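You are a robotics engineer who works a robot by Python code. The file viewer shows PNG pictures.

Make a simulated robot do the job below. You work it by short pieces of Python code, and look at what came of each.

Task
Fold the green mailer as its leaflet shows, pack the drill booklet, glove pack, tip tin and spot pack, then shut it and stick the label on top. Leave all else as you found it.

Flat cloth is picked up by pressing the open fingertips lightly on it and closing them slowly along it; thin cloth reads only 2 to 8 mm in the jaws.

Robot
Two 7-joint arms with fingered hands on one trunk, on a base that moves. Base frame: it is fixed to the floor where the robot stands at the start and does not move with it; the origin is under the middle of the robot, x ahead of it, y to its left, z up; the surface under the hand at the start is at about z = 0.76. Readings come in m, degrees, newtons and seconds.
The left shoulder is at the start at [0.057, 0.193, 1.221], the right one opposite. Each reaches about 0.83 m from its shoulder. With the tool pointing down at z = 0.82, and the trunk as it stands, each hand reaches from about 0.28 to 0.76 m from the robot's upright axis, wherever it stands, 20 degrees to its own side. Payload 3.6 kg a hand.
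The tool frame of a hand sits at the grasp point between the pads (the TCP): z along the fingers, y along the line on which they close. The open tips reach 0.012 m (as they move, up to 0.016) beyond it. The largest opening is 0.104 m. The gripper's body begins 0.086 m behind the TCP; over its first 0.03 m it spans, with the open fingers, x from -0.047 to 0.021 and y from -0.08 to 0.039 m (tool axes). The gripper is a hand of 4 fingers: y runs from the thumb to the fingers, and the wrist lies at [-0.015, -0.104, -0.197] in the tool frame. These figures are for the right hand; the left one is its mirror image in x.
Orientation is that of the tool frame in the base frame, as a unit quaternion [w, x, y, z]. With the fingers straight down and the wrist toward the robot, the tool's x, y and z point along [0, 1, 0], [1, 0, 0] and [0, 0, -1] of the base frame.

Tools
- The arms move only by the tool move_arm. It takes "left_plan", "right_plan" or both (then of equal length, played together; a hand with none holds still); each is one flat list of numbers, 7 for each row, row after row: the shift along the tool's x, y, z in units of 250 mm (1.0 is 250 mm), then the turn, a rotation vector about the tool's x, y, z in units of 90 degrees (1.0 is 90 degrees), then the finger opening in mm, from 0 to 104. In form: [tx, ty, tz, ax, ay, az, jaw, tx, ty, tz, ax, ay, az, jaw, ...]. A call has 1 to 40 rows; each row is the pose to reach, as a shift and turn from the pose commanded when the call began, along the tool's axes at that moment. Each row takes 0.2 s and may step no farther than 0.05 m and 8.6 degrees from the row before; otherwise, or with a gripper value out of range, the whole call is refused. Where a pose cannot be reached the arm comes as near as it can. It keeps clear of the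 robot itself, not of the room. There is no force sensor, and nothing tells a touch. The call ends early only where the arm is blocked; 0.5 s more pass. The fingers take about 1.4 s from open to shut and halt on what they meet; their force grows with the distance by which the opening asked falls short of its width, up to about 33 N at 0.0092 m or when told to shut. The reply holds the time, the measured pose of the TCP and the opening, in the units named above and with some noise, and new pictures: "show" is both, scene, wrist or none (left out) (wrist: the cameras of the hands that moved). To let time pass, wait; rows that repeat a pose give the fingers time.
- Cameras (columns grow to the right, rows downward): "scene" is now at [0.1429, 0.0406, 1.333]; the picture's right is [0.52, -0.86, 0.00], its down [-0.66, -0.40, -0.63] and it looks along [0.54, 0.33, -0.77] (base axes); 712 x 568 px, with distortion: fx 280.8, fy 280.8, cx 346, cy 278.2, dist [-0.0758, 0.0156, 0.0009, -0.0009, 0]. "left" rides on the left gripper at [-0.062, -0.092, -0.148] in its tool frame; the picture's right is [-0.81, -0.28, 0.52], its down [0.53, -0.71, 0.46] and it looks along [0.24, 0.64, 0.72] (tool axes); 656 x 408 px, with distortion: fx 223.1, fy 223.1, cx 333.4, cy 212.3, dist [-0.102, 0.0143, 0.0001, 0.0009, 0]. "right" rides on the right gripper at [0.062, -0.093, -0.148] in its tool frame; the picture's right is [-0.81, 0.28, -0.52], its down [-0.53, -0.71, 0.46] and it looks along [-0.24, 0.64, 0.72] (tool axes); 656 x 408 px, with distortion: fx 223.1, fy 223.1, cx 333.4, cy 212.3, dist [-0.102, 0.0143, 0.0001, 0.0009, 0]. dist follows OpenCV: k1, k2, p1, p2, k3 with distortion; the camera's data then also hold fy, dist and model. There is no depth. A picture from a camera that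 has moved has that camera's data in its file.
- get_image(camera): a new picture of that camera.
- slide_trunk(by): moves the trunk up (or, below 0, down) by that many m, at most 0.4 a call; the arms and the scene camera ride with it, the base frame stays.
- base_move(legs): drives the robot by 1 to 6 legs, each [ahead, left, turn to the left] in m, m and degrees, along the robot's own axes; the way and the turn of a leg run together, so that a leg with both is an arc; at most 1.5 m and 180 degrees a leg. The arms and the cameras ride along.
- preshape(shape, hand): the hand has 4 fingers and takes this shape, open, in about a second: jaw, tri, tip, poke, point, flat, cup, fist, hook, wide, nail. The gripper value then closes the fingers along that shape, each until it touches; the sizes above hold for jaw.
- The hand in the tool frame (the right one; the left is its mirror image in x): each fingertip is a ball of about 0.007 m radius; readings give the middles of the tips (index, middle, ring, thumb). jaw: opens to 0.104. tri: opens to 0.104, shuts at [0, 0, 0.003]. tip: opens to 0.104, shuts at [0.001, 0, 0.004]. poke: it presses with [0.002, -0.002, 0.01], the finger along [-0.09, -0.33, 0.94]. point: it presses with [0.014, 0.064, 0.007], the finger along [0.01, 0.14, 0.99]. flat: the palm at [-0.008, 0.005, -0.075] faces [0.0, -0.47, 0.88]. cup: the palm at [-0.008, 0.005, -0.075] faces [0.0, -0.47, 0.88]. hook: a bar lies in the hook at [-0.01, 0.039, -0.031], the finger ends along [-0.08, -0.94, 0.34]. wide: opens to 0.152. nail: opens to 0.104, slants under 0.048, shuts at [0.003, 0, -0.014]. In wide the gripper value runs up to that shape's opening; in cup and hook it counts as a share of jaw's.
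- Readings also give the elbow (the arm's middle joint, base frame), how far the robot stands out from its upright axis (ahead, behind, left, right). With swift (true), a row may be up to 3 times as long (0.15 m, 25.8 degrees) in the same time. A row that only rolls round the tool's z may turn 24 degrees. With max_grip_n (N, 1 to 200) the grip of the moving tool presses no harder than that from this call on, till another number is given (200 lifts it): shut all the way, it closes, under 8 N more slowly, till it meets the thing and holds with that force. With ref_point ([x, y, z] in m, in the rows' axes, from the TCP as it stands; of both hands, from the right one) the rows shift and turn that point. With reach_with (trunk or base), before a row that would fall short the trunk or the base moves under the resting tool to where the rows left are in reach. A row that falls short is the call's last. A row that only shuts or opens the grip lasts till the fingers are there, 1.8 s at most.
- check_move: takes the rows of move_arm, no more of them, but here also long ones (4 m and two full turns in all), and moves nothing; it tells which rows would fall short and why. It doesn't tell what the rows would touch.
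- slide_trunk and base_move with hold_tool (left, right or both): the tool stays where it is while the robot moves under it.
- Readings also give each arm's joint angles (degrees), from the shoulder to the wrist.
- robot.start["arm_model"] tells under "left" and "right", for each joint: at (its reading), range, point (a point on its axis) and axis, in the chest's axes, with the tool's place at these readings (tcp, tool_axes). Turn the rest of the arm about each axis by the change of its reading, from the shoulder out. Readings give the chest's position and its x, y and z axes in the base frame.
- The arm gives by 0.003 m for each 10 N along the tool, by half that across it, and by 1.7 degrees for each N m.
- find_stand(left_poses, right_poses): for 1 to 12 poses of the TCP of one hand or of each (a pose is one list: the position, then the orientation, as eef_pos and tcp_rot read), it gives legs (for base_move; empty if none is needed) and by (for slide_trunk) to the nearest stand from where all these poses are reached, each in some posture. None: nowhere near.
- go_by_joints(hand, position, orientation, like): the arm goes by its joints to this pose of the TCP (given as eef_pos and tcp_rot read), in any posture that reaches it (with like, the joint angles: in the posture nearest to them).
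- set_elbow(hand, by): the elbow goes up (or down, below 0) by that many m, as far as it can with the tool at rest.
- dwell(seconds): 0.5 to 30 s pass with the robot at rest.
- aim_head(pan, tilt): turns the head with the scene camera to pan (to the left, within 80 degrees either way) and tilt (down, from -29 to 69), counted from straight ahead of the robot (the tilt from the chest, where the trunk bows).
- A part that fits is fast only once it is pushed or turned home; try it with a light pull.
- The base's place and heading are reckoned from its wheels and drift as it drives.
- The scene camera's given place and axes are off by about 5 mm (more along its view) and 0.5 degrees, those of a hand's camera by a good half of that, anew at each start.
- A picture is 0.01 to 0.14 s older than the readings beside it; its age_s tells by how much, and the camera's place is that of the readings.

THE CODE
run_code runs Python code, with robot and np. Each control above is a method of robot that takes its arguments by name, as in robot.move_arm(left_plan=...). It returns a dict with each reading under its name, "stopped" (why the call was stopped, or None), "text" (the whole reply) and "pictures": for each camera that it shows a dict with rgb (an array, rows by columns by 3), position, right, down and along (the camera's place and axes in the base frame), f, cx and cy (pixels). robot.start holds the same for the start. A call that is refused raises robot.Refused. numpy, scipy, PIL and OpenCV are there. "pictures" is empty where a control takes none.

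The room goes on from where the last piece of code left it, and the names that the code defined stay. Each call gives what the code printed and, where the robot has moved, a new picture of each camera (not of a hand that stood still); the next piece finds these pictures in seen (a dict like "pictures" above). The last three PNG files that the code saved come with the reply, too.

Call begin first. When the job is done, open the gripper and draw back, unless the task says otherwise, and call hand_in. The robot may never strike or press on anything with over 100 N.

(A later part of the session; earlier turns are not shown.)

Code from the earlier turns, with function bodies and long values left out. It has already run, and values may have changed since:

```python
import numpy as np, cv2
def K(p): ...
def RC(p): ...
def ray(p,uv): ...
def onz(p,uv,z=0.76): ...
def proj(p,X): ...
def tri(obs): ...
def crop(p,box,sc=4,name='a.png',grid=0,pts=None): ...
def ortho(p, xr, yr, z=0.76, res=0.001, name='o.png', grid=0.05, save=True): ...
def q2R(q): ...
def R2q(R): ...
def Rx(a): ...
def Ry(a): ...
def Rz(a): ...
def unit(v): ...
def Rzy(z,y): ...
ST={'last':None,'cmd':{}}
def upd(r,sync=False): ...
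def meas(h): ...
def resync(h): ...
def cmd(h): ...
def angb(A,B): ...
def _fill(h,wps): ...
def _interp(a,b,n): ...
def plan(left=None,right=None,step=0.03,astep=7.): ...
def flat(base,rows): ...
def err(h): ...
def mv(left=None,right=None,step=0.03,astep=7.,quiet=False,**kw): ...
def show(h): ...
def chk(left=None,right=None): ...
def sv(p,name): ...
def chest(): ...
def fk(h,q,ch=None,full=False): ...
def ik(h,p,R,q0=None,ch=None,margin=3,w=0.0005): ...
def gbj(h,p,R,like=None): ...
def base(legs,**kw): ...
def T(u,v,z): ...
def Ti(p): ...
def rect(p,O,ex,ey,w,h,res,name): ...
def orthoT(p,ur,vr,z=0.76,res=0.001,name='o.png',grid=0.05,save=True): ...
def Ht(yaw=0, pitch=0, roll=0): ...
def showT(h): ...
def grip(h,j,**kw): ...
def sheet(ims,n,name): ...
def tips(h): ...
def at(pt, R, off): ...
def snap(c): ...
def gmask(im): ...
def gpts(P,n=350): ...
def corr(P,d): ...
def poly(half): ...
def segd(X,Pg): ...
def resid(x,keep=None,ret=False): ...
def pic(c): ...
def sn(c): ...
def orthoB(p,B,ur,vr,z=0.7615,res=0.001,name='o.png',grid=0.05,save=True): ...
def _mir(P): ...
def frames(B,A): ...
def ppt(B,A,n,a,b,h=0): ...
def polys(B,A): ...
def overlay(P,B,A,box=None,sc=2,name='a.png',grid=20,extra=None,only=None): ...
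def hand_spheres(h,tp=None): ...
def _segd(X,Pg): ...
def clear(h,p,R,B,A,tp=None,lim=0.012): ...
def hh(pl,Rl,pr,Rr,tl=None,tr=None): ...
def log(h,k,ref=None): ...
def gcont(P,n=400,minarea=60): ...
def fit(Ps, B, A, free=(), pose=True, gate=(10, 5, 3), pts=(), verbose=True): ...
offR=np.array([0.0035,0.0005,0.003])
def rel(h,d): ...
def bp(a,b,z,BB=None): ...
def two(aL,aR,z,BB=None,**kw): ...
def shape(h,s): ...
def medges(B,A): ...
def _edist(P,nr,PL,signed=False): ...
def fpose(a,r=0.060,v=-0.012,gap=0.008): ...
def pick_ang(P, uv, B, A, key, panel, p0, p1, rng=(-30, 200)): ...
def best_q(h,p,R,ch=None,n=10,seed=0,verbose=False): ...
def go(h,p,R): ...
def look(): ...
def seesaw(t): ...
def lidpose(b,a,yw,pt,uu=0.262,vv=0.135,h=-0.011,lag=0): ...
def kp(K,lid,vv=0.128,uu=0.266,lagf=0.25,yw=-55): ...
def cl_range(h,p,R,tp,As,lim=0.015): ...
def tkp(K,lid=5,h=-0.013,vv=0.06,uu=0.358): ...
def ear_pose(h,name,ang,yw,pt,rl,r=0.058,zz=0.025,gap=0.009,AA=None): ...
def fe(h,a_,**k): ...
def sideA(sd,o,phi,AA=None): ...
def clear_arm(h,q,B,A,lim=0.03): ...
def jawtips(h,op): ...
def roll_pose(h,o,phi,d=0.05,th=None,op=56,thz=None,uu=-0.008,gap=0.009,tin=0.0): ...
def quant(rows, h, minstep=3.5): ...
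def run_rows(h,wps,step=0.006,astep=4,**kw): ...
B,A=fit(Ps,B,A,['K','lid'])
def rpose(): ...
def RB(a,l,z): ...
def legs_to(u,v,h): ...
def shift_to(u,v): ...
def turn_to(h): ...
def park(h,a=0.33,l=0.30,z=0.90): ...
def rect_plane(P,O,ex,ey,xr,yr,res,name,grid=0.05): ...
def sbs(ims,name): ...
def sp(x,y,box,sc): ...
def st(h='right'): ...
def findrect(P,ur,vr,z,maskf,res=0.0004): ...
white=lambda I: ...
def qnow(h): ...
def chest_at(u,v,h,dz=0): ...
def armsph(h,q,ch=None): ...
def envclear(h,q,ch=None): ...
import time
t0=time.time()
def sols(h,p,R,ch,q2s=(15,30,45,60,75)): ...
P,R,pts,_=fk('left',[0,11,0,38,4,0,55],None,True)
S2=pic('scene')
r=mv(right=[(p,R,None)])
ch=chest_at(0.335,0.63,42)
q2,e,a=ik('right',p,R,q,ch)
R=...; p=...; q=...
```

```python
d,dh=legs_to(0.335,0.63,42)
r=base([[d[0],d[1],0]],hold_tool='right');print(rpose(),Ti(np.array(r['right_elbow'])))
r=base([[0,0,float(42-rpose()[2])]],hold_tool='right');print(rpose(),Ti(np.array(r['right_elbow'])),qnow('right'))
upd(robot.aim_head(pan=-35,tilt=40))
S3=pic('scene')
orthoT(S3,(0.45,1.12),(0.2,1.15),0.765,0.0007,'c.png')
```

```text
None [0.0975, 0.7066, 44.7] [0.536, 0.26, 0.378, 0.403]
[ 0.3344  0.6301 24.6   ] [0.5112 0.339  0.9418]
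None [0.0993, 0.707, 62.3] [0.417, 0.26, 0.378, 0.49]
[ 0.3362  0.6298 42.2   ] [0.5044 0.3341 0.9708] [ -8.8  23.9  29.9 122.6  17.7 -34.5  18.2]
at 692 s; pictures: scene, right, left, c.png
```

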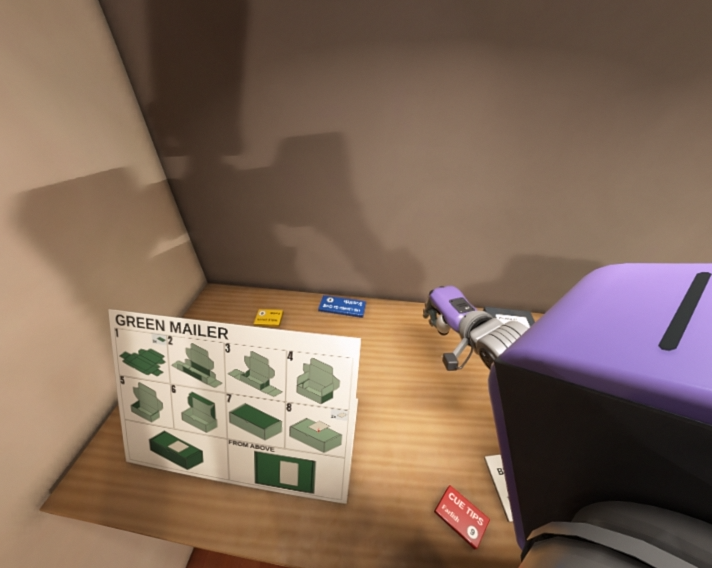

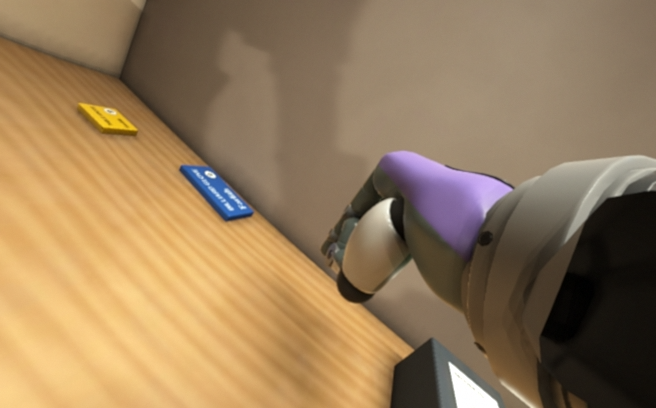

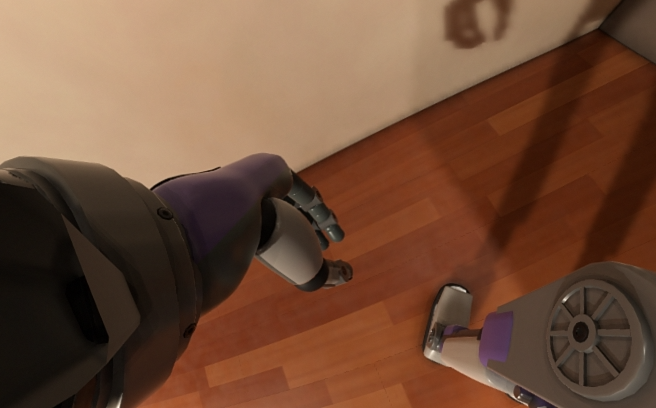

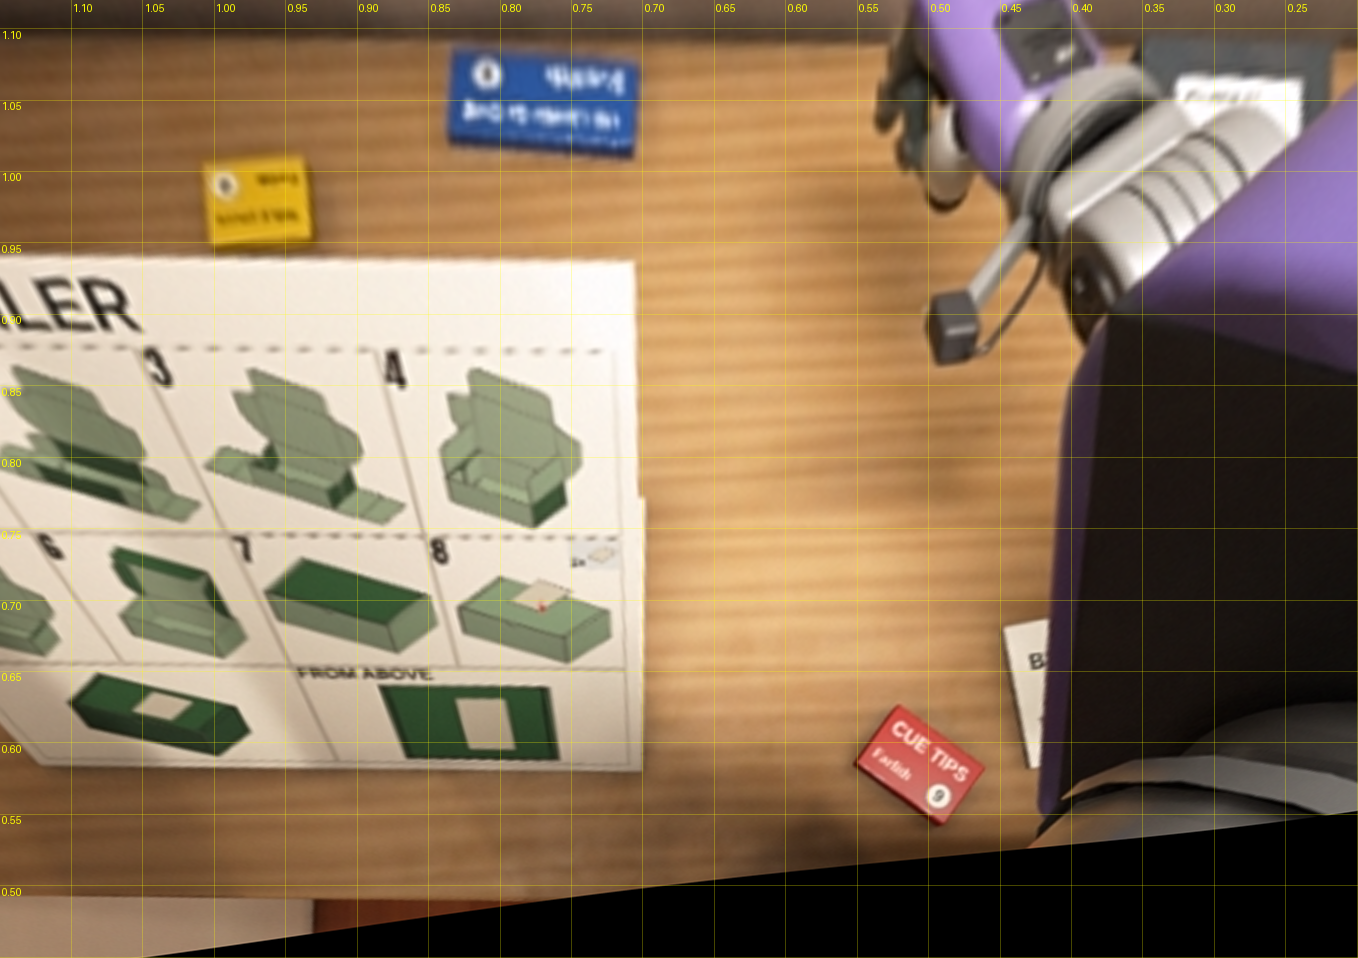

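```python
def smv(h,wps,lim=25,chunk=0.05,achunk=14,step=0.025,astep=7,verbose=True,**kw):
    rows=plan(**{h:wps},step=chunk,astep=achunk)[h]
    for p,R,j in rows:
        q,e,a=ik(h,p,R);c=envclear(h,q);cb=clear_arm(h,q,B,A,0.025)
        if e>0.003 or c['leaf'][1]<lim or c['lwall']<lim or cb:
            print('HALT before',Ti(p),round(e,4),c,cb,np.round(q));return False
        r=mv(**{h:[(p,R,j)]},step=step,astep=astep,quiet=True,**kw)
        c=envclear(h,qnow(h))
        if verbose: print(np.round(Ti(p),3),np.round(qnow(h)),'elb',np.round(Ti(np.array(r[h+'_elbow'])),3),c['leaf'])
        if r.get('bad') or c['leaf'][1]<lim-5: print('HALT after');return False
    return True
R=Ht(15,40)
ok=smv('right',[(at((1.00,0.62,0.85),R,offR),R,None),(at((1.055,0.768,0.805),R,offR),R,None)])
R7=pic('right');print(tips('right')[0])
orthoT(R7,(0.98,1.12),(0.68,0.88),0.771,0.0002,'c.png',grid=0.02)
crop(R7,(100,100,420,408),4,'b.png',grid=10)
```

```text
[0.963 0.587 0.866] [  2.  18.  26. 115.   8. -31.  17.] elb [0.516 0.392 0.938] ('cam', 99)
[0.999 0.616 0.852] [ 13.  11.  25. 105.  -1. -23.  16.] elb [0.53  0.451 0.918] ('cam', 91)
[1.012 0.653 0.841] [ 19.   8.  23.  99.  -5. -22.  14.] elb [0.548 0.488 0.913] ('cam', 88)
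[1.026 0.69  0.829] [ 26.   4.  22.  92. -10. -19.  13.] elb [0.559 0.527 0.911] ('fore', 51)
HALT before [1.0399 0.727  0.8182] 0.0 {'leaf': ('fore', 17), 'wall': ('f2p', 44), 'lwall': 440} {} [ 32.  -0.  24.  84. -15. -16.  12.]
[1.0308 0.6924 0.8273]
at 696 s; pictures: scene, right, c.png, b.png
```

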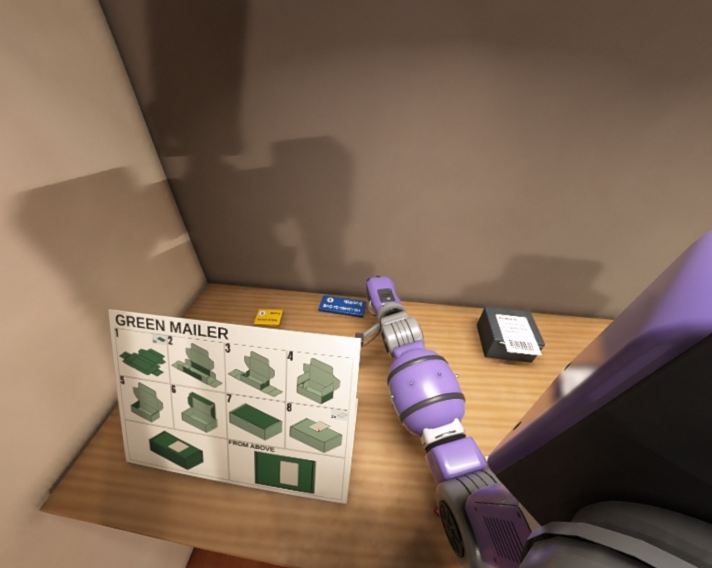

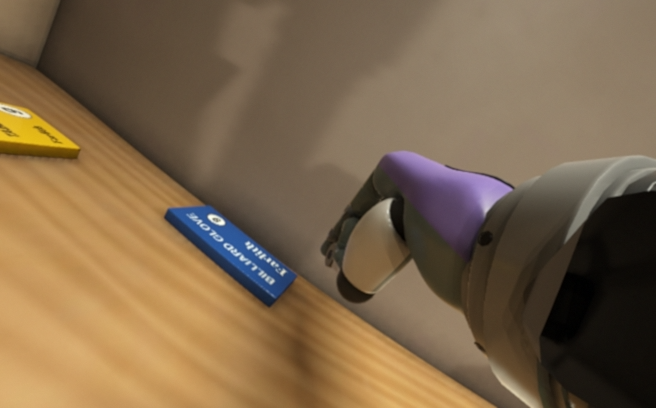

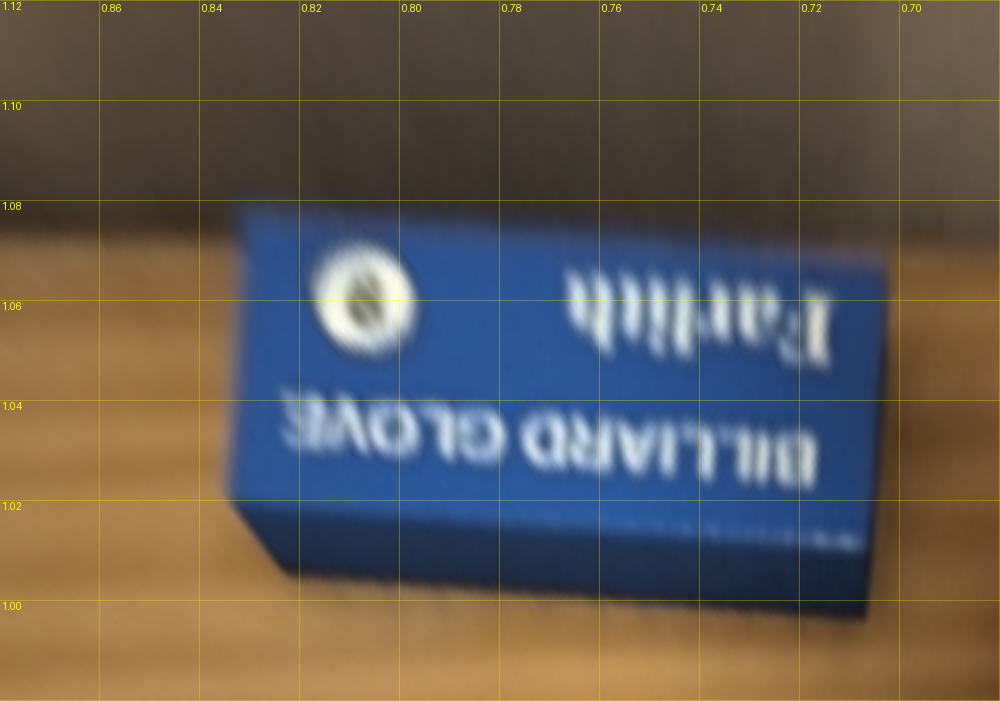

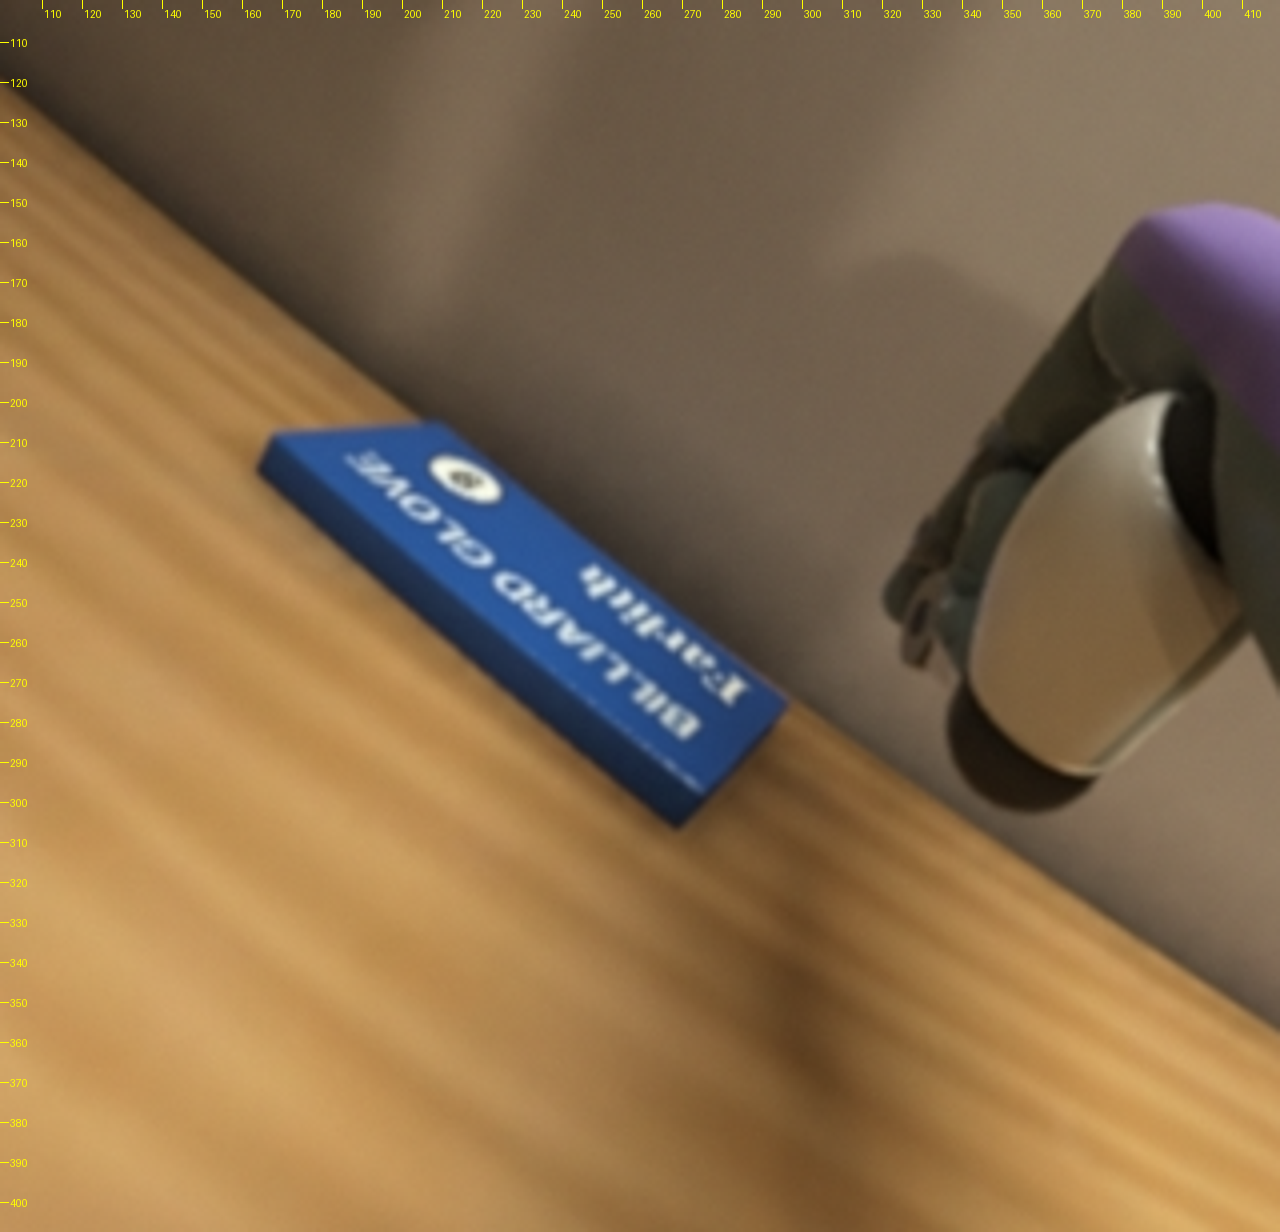

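```python
r=upd(robot.set_elbow(hand='right',by=0.08));print(r['stopped'],qnow('right'),Ti(np.array(r['right_elbow'])),envclear('right',qnow('right')),err('right'))
R=Ht(18,40)
ok=smv('right',[(at((1.066,0.768,0.795),R,offR),R,None)])
R7=pic('right');print(tips('right')[0])
orthoT(R7,(0.98,1.12),(0.68,0.88),0.771,0.0002,'c.png',grid=0.02)
crop(R7,(150,100,450,408),4,'b.png',grid=10)
```

```text
None [ 26.   44.3 -23.1  91.7 -41.  -43.6  93.9] [0.676  0.3925 0.9905] {'leaf': ('fore', 87), 'wall': ('f2p', 57), 'lwall': 477} (array([ 0.0017,  0.0004, -0.0015]), np.float64(0.1995368046736997))
[1.046 0.727 0.813] [ 34.  38. -25.  82. -44. -39.  93.] elb [0.684 0.436 0.979] ('fore', 82)
[1.065 0.764 0.797] [ 42.  33. -28.  69. -49. -34.  96.] elb [0.695 0.478 0.976] ('fore', 63)
[1.0687 0.7675 0.7961]
at 699 s; pictures: scene, right, c.png, b.png
```

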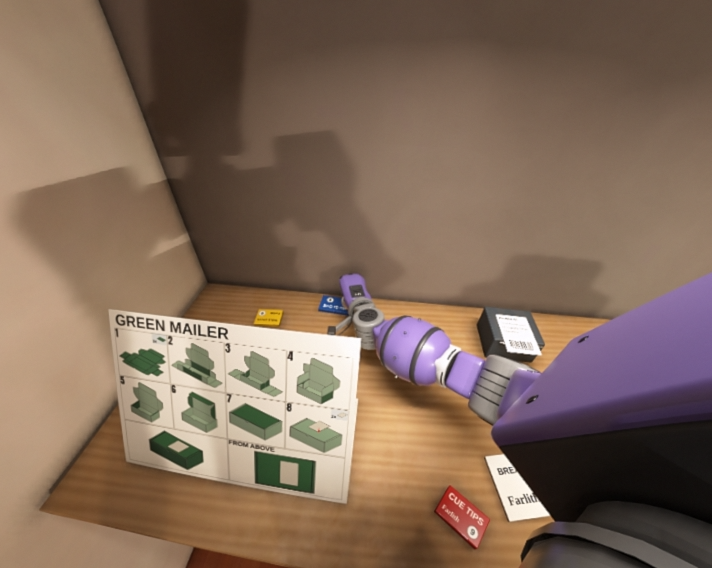

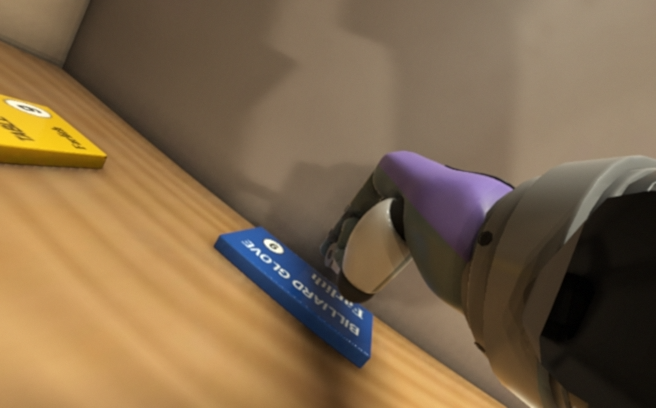

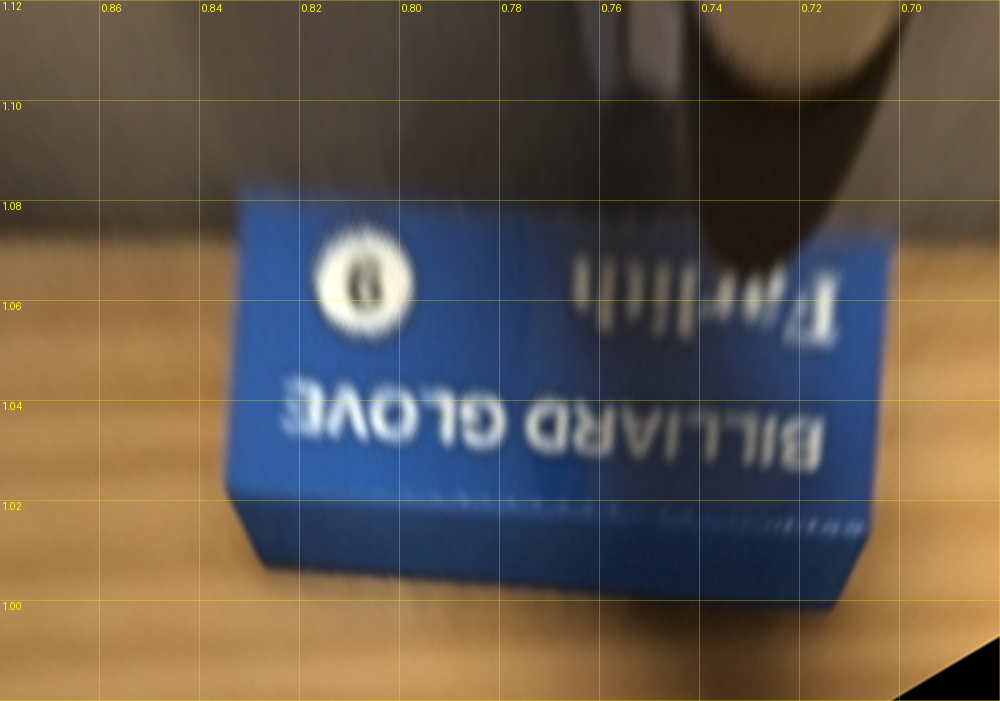

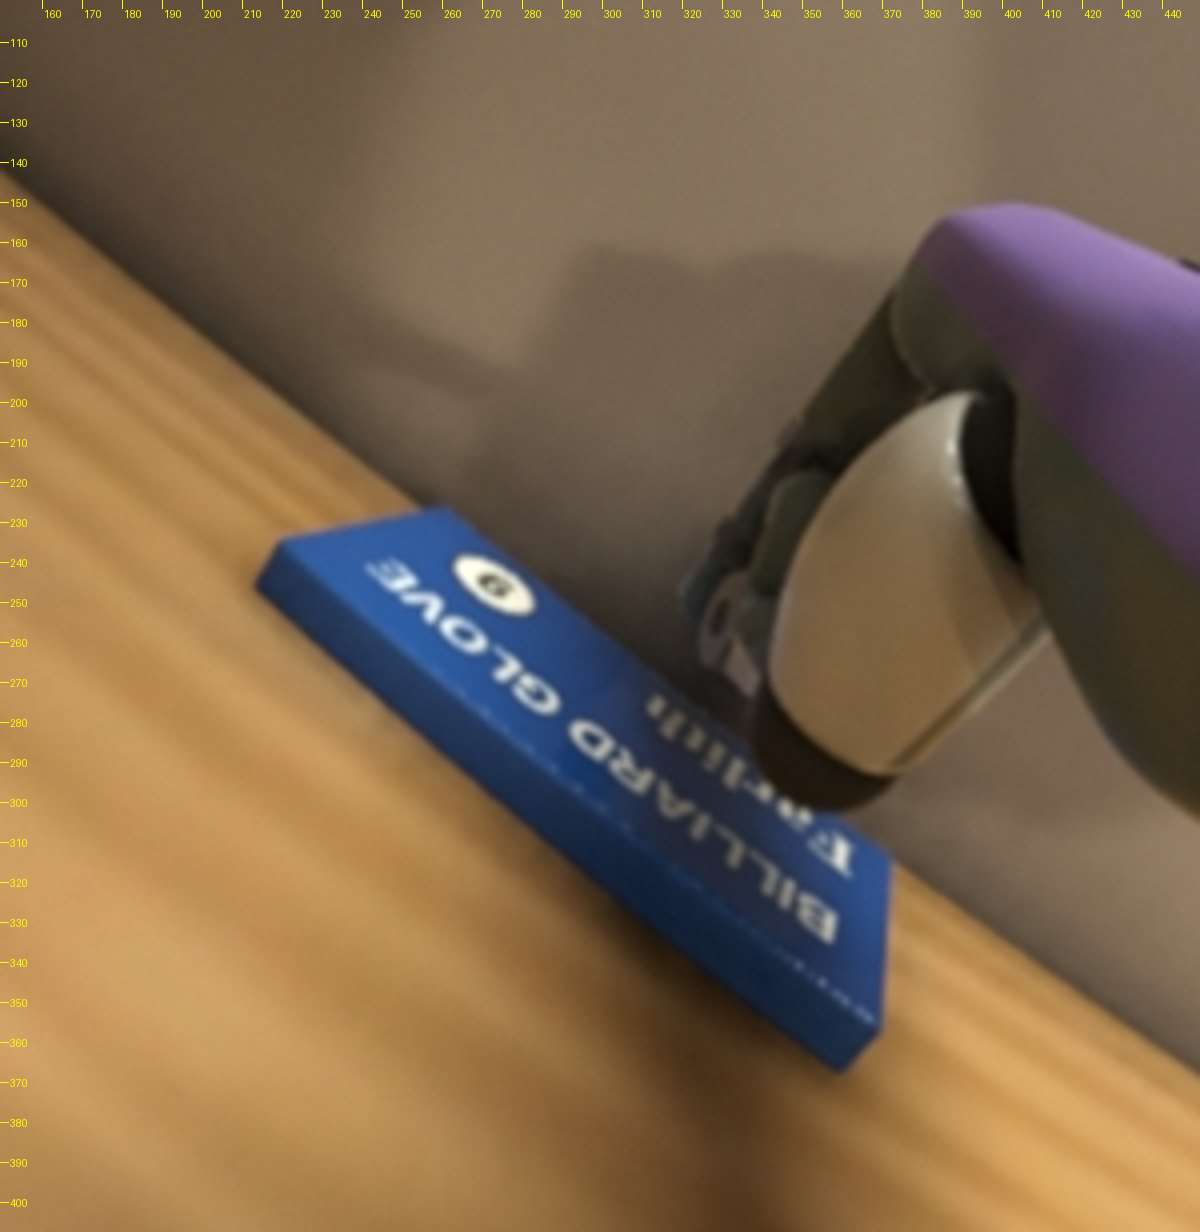

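```python
offR2=np.array(ST['last']['right_fingertips'][0])
r=mv(right=[(at((1.083,0.768,0.790),R,offR2),R,None)],step=0.008,quiet=True);print(tips('right')[0],Ti(err('right')[0]))
r=mv(right=[(at((1.083,0.768,0.769),R,offR2),R,None)],step=0.004,quiet=True);print(tips('right')[0],Ti(err('right')[0]),envclear('right',qnow('right')))
if tips('right')[0][2]<0.773:
    R2_=Ht(18,30)
    ok=smv('right',[(at((1.05,0.767,0.769),R,offR2),R,None),(at((1.00,0.760,0.769),R2_,offR2),R2_,None)],step=0.008,astep=3)
R7=pic('right');print(tips('right')[0])
orthoT(R7,(0.90,1.10),(0.66,0.88),0.771,0.0002,'c.png',grid=0.02)
```

```text
[1.0838 0.7684 0.7908] [0.0008 0.0004 0.0008]
[1.0849 0.7679 0.7708] [ 0.0019 -0.0001  0.0018] {'leaf': ('fore', 62), 'wall': ('f2p', 0), 'lwall': 412}
[1.048 0.764 0.771] [ 39.  30. -27.  67. -57. -33. 101.] elb [0.677 0.486 0.965] ('fore', 50)
[1.023 0.761 0.771] [ 37.  33. -29.  75. -43. -38.  91.] elb [0.679 0.463 0.966] ('fore', 50)
[0.998 0.757 0.771] [ 35.  36. -30.  83. -32. -43.  83.] elb [0.679 0.446 0.97 ] ('fore', 50)
[1.0018 0.7597 0.7691]
at 706 s; pictures: scene, right, c.png
```

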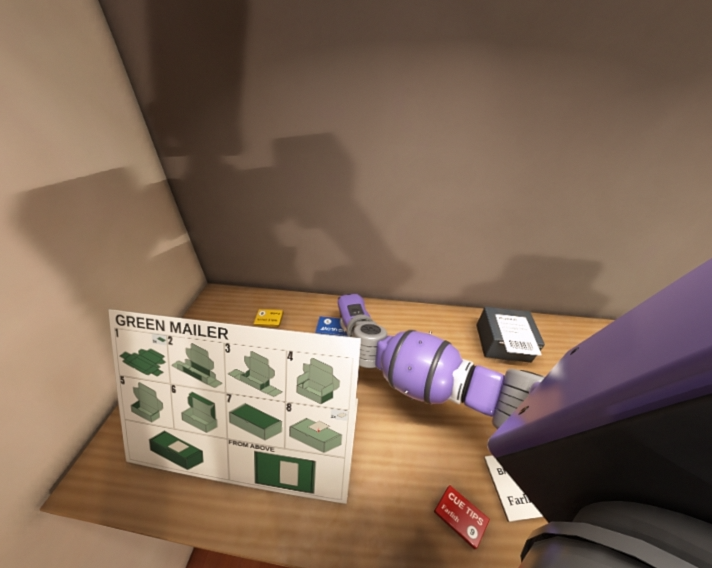

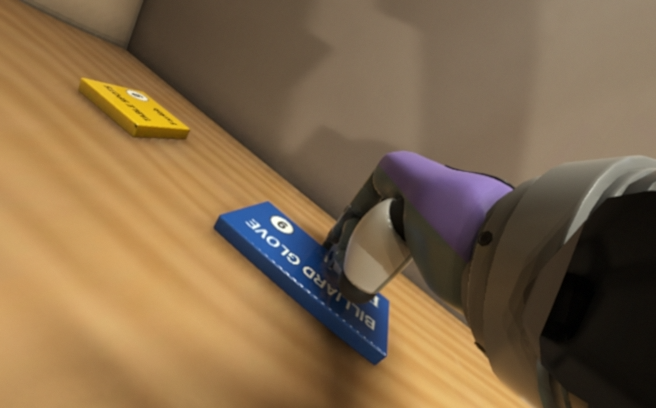

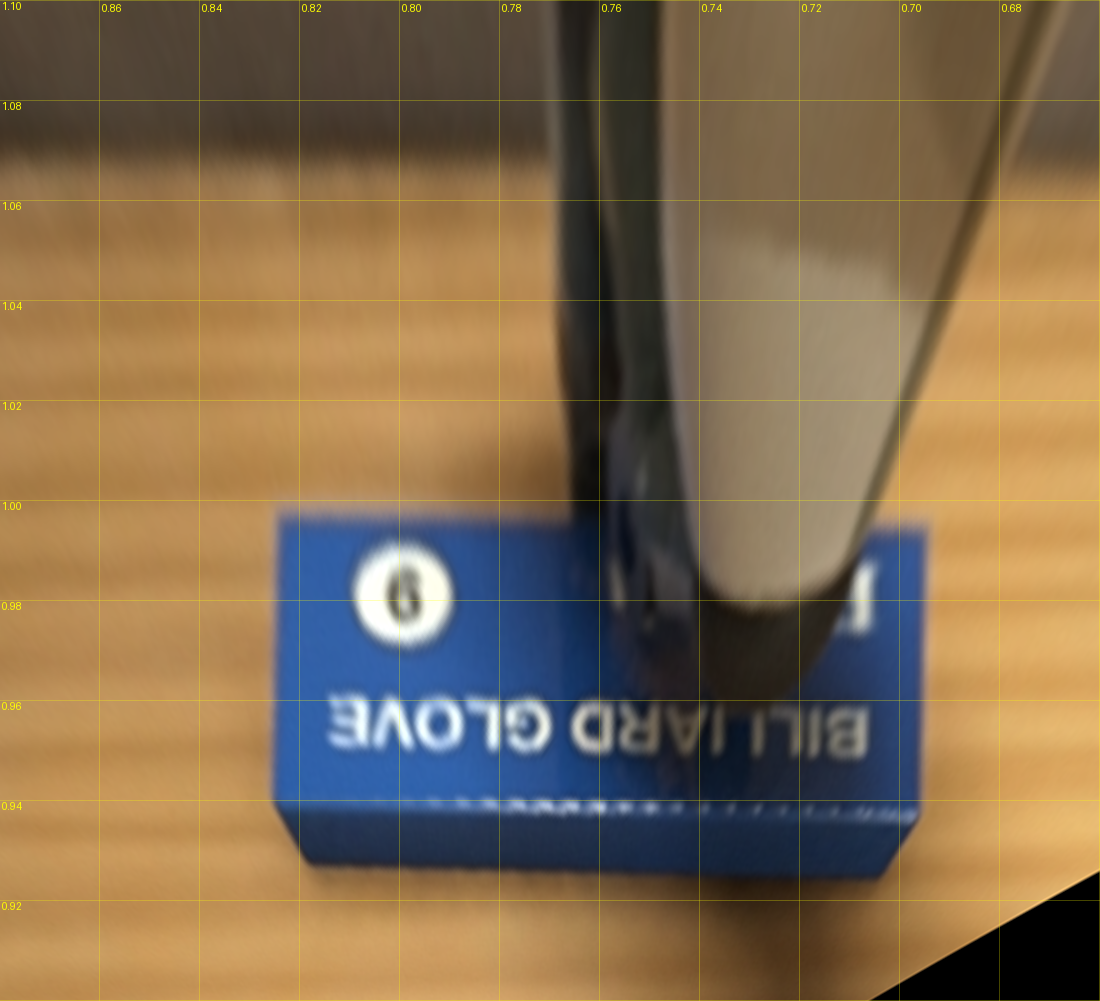

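```python
R=Ht(18,30)
ok=smv('right',[(at((1.008,0.76,0.772),R,offR2),R,None),(at((1.008,0.755,0.825),R,offR2),R,None)])
Rg=Ht(-1,1.0)
ok=ok and smv('right',[(T(0.975,0.74,0.83),Ht(5,10),None)])
if ok:
    shape('right','jaw');grip('right',76,max_grip_n=200)
    ok=smv('right',[(T(0.9665,0.7625,0.80),Rg,None)])
R7=pic('right');print(tips('right'))
orthoT(R7,(0.90,1.10),(0.66,0.88),0.771,0.0002,'c.png',grid=0.02)
```

```text
[1.006 0.757 0.774] [ 36.  36. -30.  82. -30. -42.  82.] elb [0.681 0.448 0.972] ('fore', 53)
[1.006 0.755 0.801] [ 36.  39. -30.  88. -26. -46.  80.] elb [0.693 0.436 0.982] ('fore', 60)
[1.006 0.752 0.827] [ 36.  42. -29.  93. -21. -49.  76.] elb [0.697 0.427 0.993] ('fore', 63)
[0.991 0.746 0.829] [ 39.  42. -29.  96.  -8. -62.  70.] elb [0.706 0.435 0.997] ('fore', 55)
[0.975 0.74  0.83 ] [ 43.  40. -29.  97.   2. -75.  67.] elb [0.716 0.453 0.996] ('fore', 42)
[0.966 0.762 0.8  ] [ 49.  33. -29.  86.   5. -79.  67.] elb [0.715 0.5   0.99 ] ('fore', 26)
[[1.013  0.7678 0.7963]
 [1.0125 0.7508 0.7962]
 [1.0125 0.7349 0.8001]
 [0.9215 0.7633 0.7959]]
at 713 s; pictures: scene, right, c.png
```

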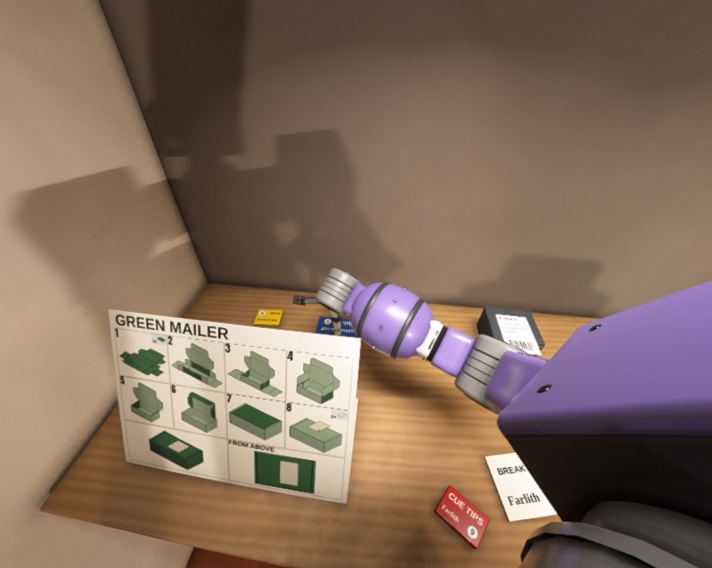

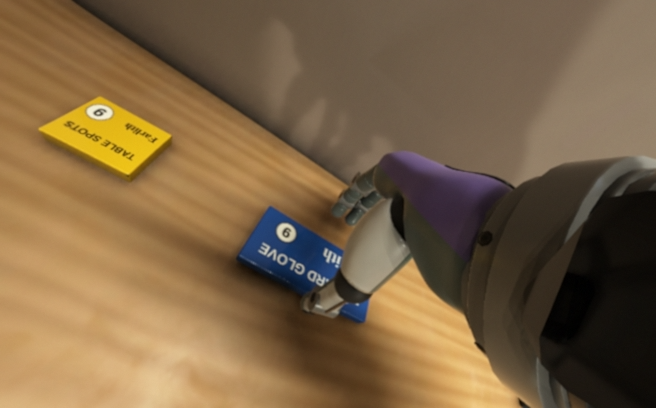

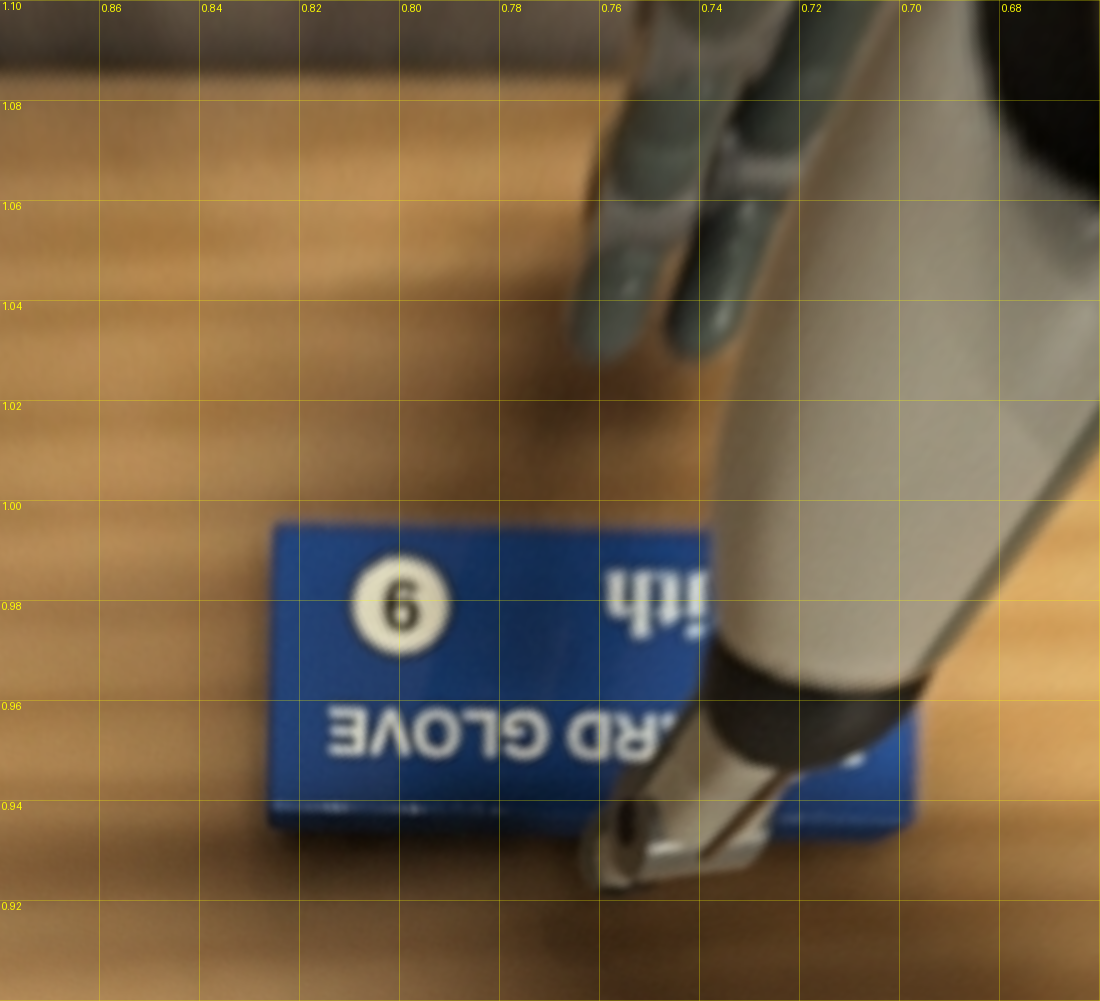

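```python
r=upd(robot.set_elbow(hand='right',by=0.05));print(r['stopped'],qnow('right'),Ti(np.array(r['right_elbow'])),envclear('right',qnow('right')))
ok=smv('right',[(T(0.966,0.7635,0.7720),Rg,None)],step=0.007);st()
grip('right',0,max_grip_n=10);st()
r=mv(right=[(T(0.966,0.7635,0.79),Rg,None)],step=0.008,quiet=True);st()
upd(robot.dwell(seconds=2));st()
R7=pic('right');crop(R7,(180,120,420,390),3,'b.png',grid=10)
```

```text
None [ 59.1  42.8 -50.   86.5  15.9 -76.9  80.5] [0.7575 0.4834 1.0359] {'leaf': ('fore', 36), 'wall': ('f2p', 70), 'lwall': 356}
[0.966 0.764 0.772] [ 58.  40. -50.  82.  14. -73.  81.] elb [0.748 0.49  1.024] ('fore', 38)
op 0.0746 err [ 2.5 -0.2 -0.1] tipz [0.769  0.7687 0.7726 0.7683] y [ 0.0453  0.0452  0.0456 -0.046 ] z [0.0038 0.004  0.0001 0.0027]
op 0.0542 err [ 2.7 -0.6  0.3] tipz [0.7695 0.7685 0.7717 0.7688] y [ 0.0316  0.0318  0.0304 -0.0392] z [0.0034 0.0044 0.0011 0.0028]
op 0.0511 err [ 1.2  0.1 -0.5] tipz [0.7859 0.786  0.7908 0.7862] y [ 0.0312  0.0313  0.0314 -0.0365] z [ 0.0042  0.0041 -0.0007  0.0026]
op 0.0511 err [ 1.2  0.3 -0.6] tipz [0.7859 0.786  0.7907 0.7861] y [ 0.0309  0.0318  0.0314 -0.0365] z [ 0.0041  0.004  -0.0007  0.0026]
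at 720 s; pictures: scene, right, b.png
```

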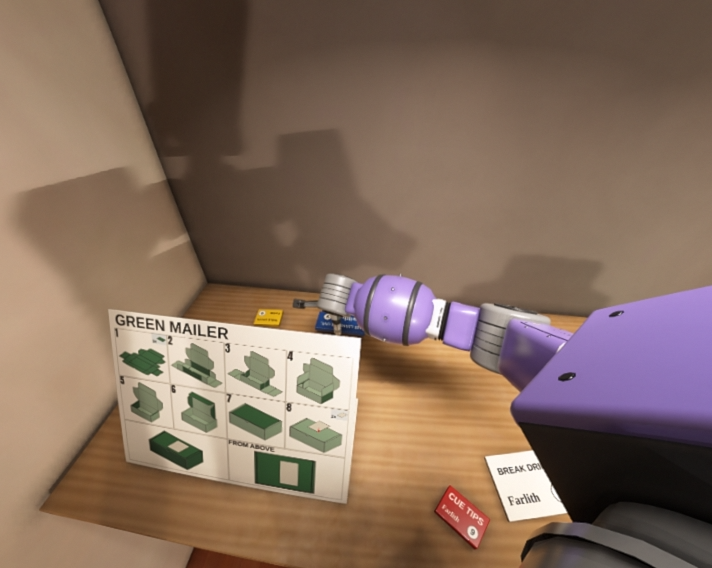

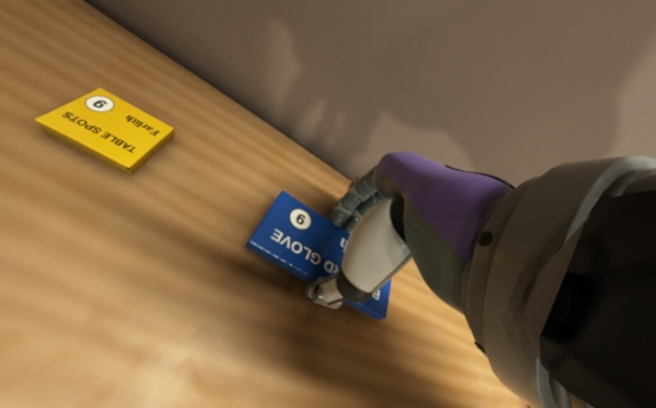

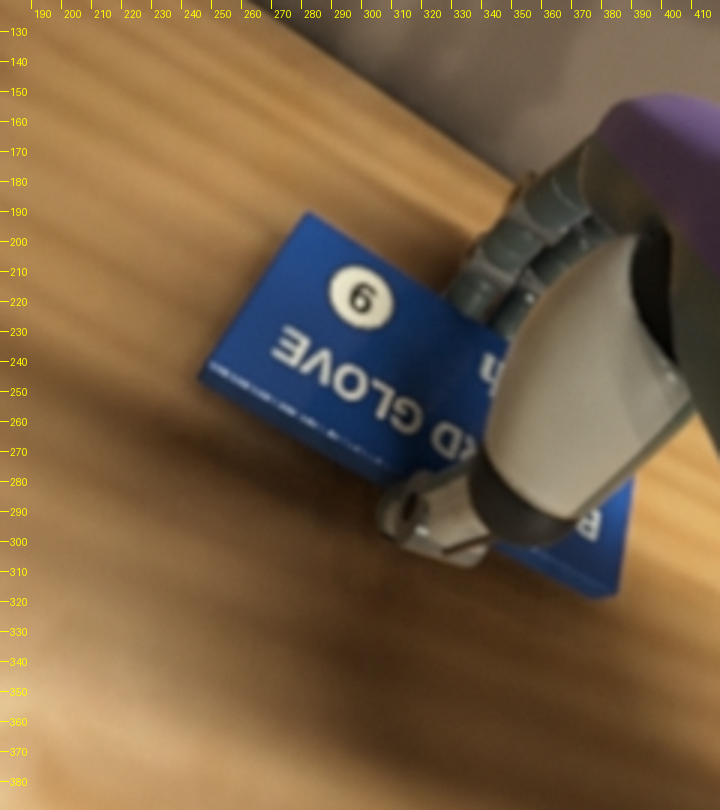

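```python
ok=smv('right',[(T(0.955,0.64,0.788),Ht(10,1),None)])
r=upd(robot.set_elbow(hand='right',by=-0.06));print(r['stopped'],qnow('right'),Ti(np.array(r['right_elbow'])),envclear('right',qnow('right')));st()
ok=ok and smv('right',[(T(0.85,0.56,0.788),Ht(15,1),None),(T(0.757,0.505,0.788),Ht(15,1),None)]);st()
```

```text
[0.962 0.722 0.789] [ 54.  50. -50.  92.  18. -71.  80.] elb [0.753 0.438 1.045] ('fore', 64)
[0.959 0.681 0.789] [ 48.  58. -48.  97.  20. -65.  79.] elb [0.748 0.399 1.063] ('fore', 86)
[0.955 0.64  0.788] [ 43.  66. -47. 100.  22. -57.  79.] elb [0.743 0.362 1.09 ] ('cam', 102)
None [ 26.6  53.6 -19.5 100.3  18.6 -62.8  61.5] [0.7007 0.3657 1.0308] {'leaf': ('cam', 102), 'wall': ('f2p', 81), 'lwall': 499}
op 0.0512 err [ 1.2 -0.9 -0.4] tipz [0.7839 0.784  0.7888 0.7845] y [ 0.0309  0.0318  0.0314 -0.0365] z [ 0.0041  0.004  -0.0007  0.0026]
[0.92  0.613 0.788] [ 15.  59. -15. 109.  16. -61.  67.] elb [0.683 0.329 1.052] ('cam', 75)
[0.885 0.587 0.788] [  1.  63.  -9. 116.  14. -58.  73.] elb [0.671 0.301 1.079] ('cam', 68)
[0.85  0.56  0.788] [-15.  66.  -1. 122.   9. -54.  79.] elb [0.655 0.273 1.104] ('cam', 82)
[0.819 0.542 0.788] [-27.  64.   6. 127.   4. -54.  82.] elb [0.633 0.256 1.113] ('cam', 99)
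[0.788 0.523 0.788] [-36.  60.  12. 131.  -1. -53.  81.] elb [0.602 0.244 1.119] ('cam', 117)
[0.757 0.505 0.788] [-45.  55.  15. 134.  -6. -50.  81.] elb [0.566 0.229 1.13 ] ('cam', 141)
op 0.0508 err [1.7 1.1 1.5] tipz [0.7861 0.7863 0.7901 0.7862] y [ 0.0312  0.0321  0.0314 -0.0365] z [0.004  0.0038 0.     0.0026]
at 729 s; pictures: scene, right
```

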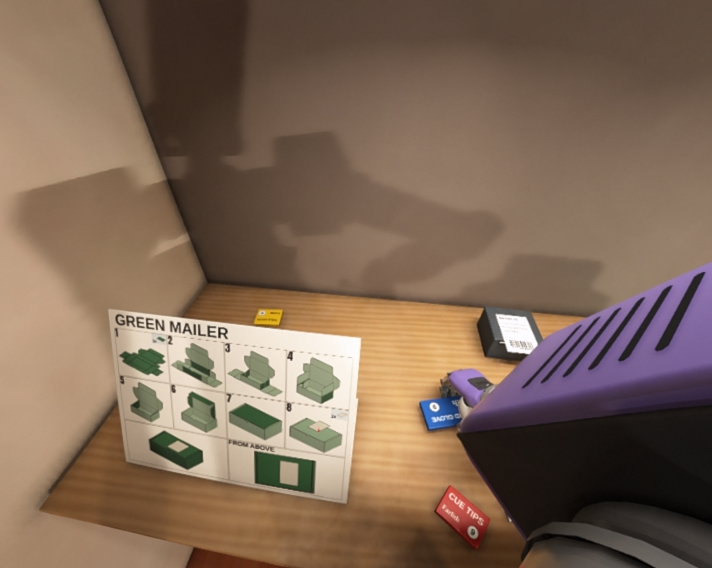

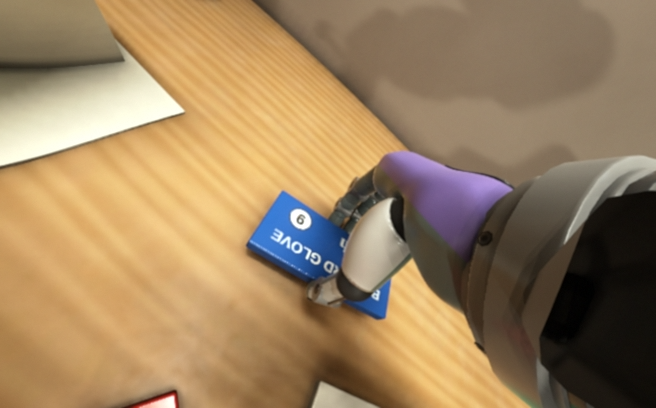

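```python
r=mv(right=[(T(0.757,0.505,0.7712),None,None)],step=0.005,quiet=True);st()
grip('right',78)
ok=smv('right',[(T(0.757,0.505,0.82),None,None),(T(0.86,0.56,0.83),Ht(15,1),None),(T(0.97,0.70,0.82),Ht(12,1),None)])
r=upd(robot.set_elbow(hand='right',by=0.12));print(r['stopped'],qnow('right'),Ti(np.array(r['right_elbow'])),envclear('right',qnow('right')))
q=qnow('right');p,R,_=cmd('right')
for stand in ((0.33,0.69,46),(0.33,0.75,51),(0.325,0.81,56),(0.32,0.86,60)):
    ch=chest_at(*stand);q,e,a=ik('right',p,R,q,ch);print(stand,np.round(q),round(e,4),np.round(Ti(fk('right',q,ch,True)[2][3]),3),envclear('right',q,ch)['leaf'])
for v in (0.78,0.86,0.92,0.97):
    q,e,a=ik('right',T(0.975,v,0.80),Ht(8,1),q,ch);print(v,np.round(q),round(e,4),np.round(Ti(fk('right',q,ch,True)[2][3]),3),envclear('right',q,ch)['leaf'])
```

```text
op 0.0509 err [1.2 1.2 0.3] tipz [0.768  0.7678 0.7721 0.7683] y [ 0.0312  0.0316  0.0314 -0.0365] z [0.004  0.0042 0.     0.0026]
[0.757 0.505 0.82 ] [-51.  56.  23. 139.  -2. -52.  81.] elb [0.57  0.225 1.152] ('cam', 145)
[0.791 0.523 0.823] [-46.  63.  24. 136.   5. -55.  82.] elb [0.608 0.233 1.151] ('cam', 120)
[0.826 0.542 0.827] [-39.  70.  21. 132.  10. -55.  84.] elb [0.649 0.249 1.153] ('cam', 100)
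[0.86 0.56 0.83] [-30.  79.  14. 126.  15. -54.  88.] elb [0.69  0.277 1.172] ('cam', 85)
[0.888 0.595 0.827] [-42. 104.  16. 121.  13. -50. 115.] elb [0.774 0.359 1.23 ] ('cam', 63)
[0.915 0.63  0.825] [-48. 114.  22. 114.  19. -48. 120.] elb [0.797 0.408 1.241] ('cam', 63)
[0.942 0.665 0.822] [-52. 122.  26. 106.  25. -45. 121.] elb [0.812 0.451 1.246] ('cam', 80)
[0.97 0.7  0.82] [-55. 130.  28.  97.  32. -41. 119.] elb [0.816 0.491 1.244] ('fore', 89)
None [-47.2 144.4   8.4  97.7  26.2 -33.  144.1] [0.8125 0.5576 1.2777] {'leaf': ('fore', 90), 'wall': ('f2p', 61), 'lwall': 443}
(0.33, 0.69, 46) [-41. 129.   1. 103.  15. -34. 144.] 0.0 [0.813 0.563 1.282] ('fore', 89)
(0.33, 0.75, 51) [-25. 116. -18. 106.   2. -32. 147.] 0.0 [0.808 0.579 1.286] ('fore', 89)
(0.325, 0.81, 56) [ -7. 112. -47. 104. -21. -29. 168.] 0.0 [0.799 0.634 1.295] ('fore', 85)
(0.32, 0.86, 60) [ 38. 108. -90.  99. -34. -22. 169.] 0.0 [0.771 0.642 1.287] ('fore', 75)
0.78 [ 30. 102. -71. 102.   1. -30. 138.] 0.0 [0.787 0.658 1.257] ('fore', 59)
0.86 [ 34.  94. -62. 103.  20. -40. 115.] 0.0 [0.793 0.665 1.22 ] ('fore', 54)
0.92 [ 41.  86. -58. 101.  26. -49. 103.] 0.0 [0.797 0.68  1.18 ] ('fore', 50)
0.97 [ 47.  78. -56.  97.  28. -56.  96.] 0.0 [0.8   0.703 1.145] ('fore', 45)
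at 740 s; pictures: scene, right
```

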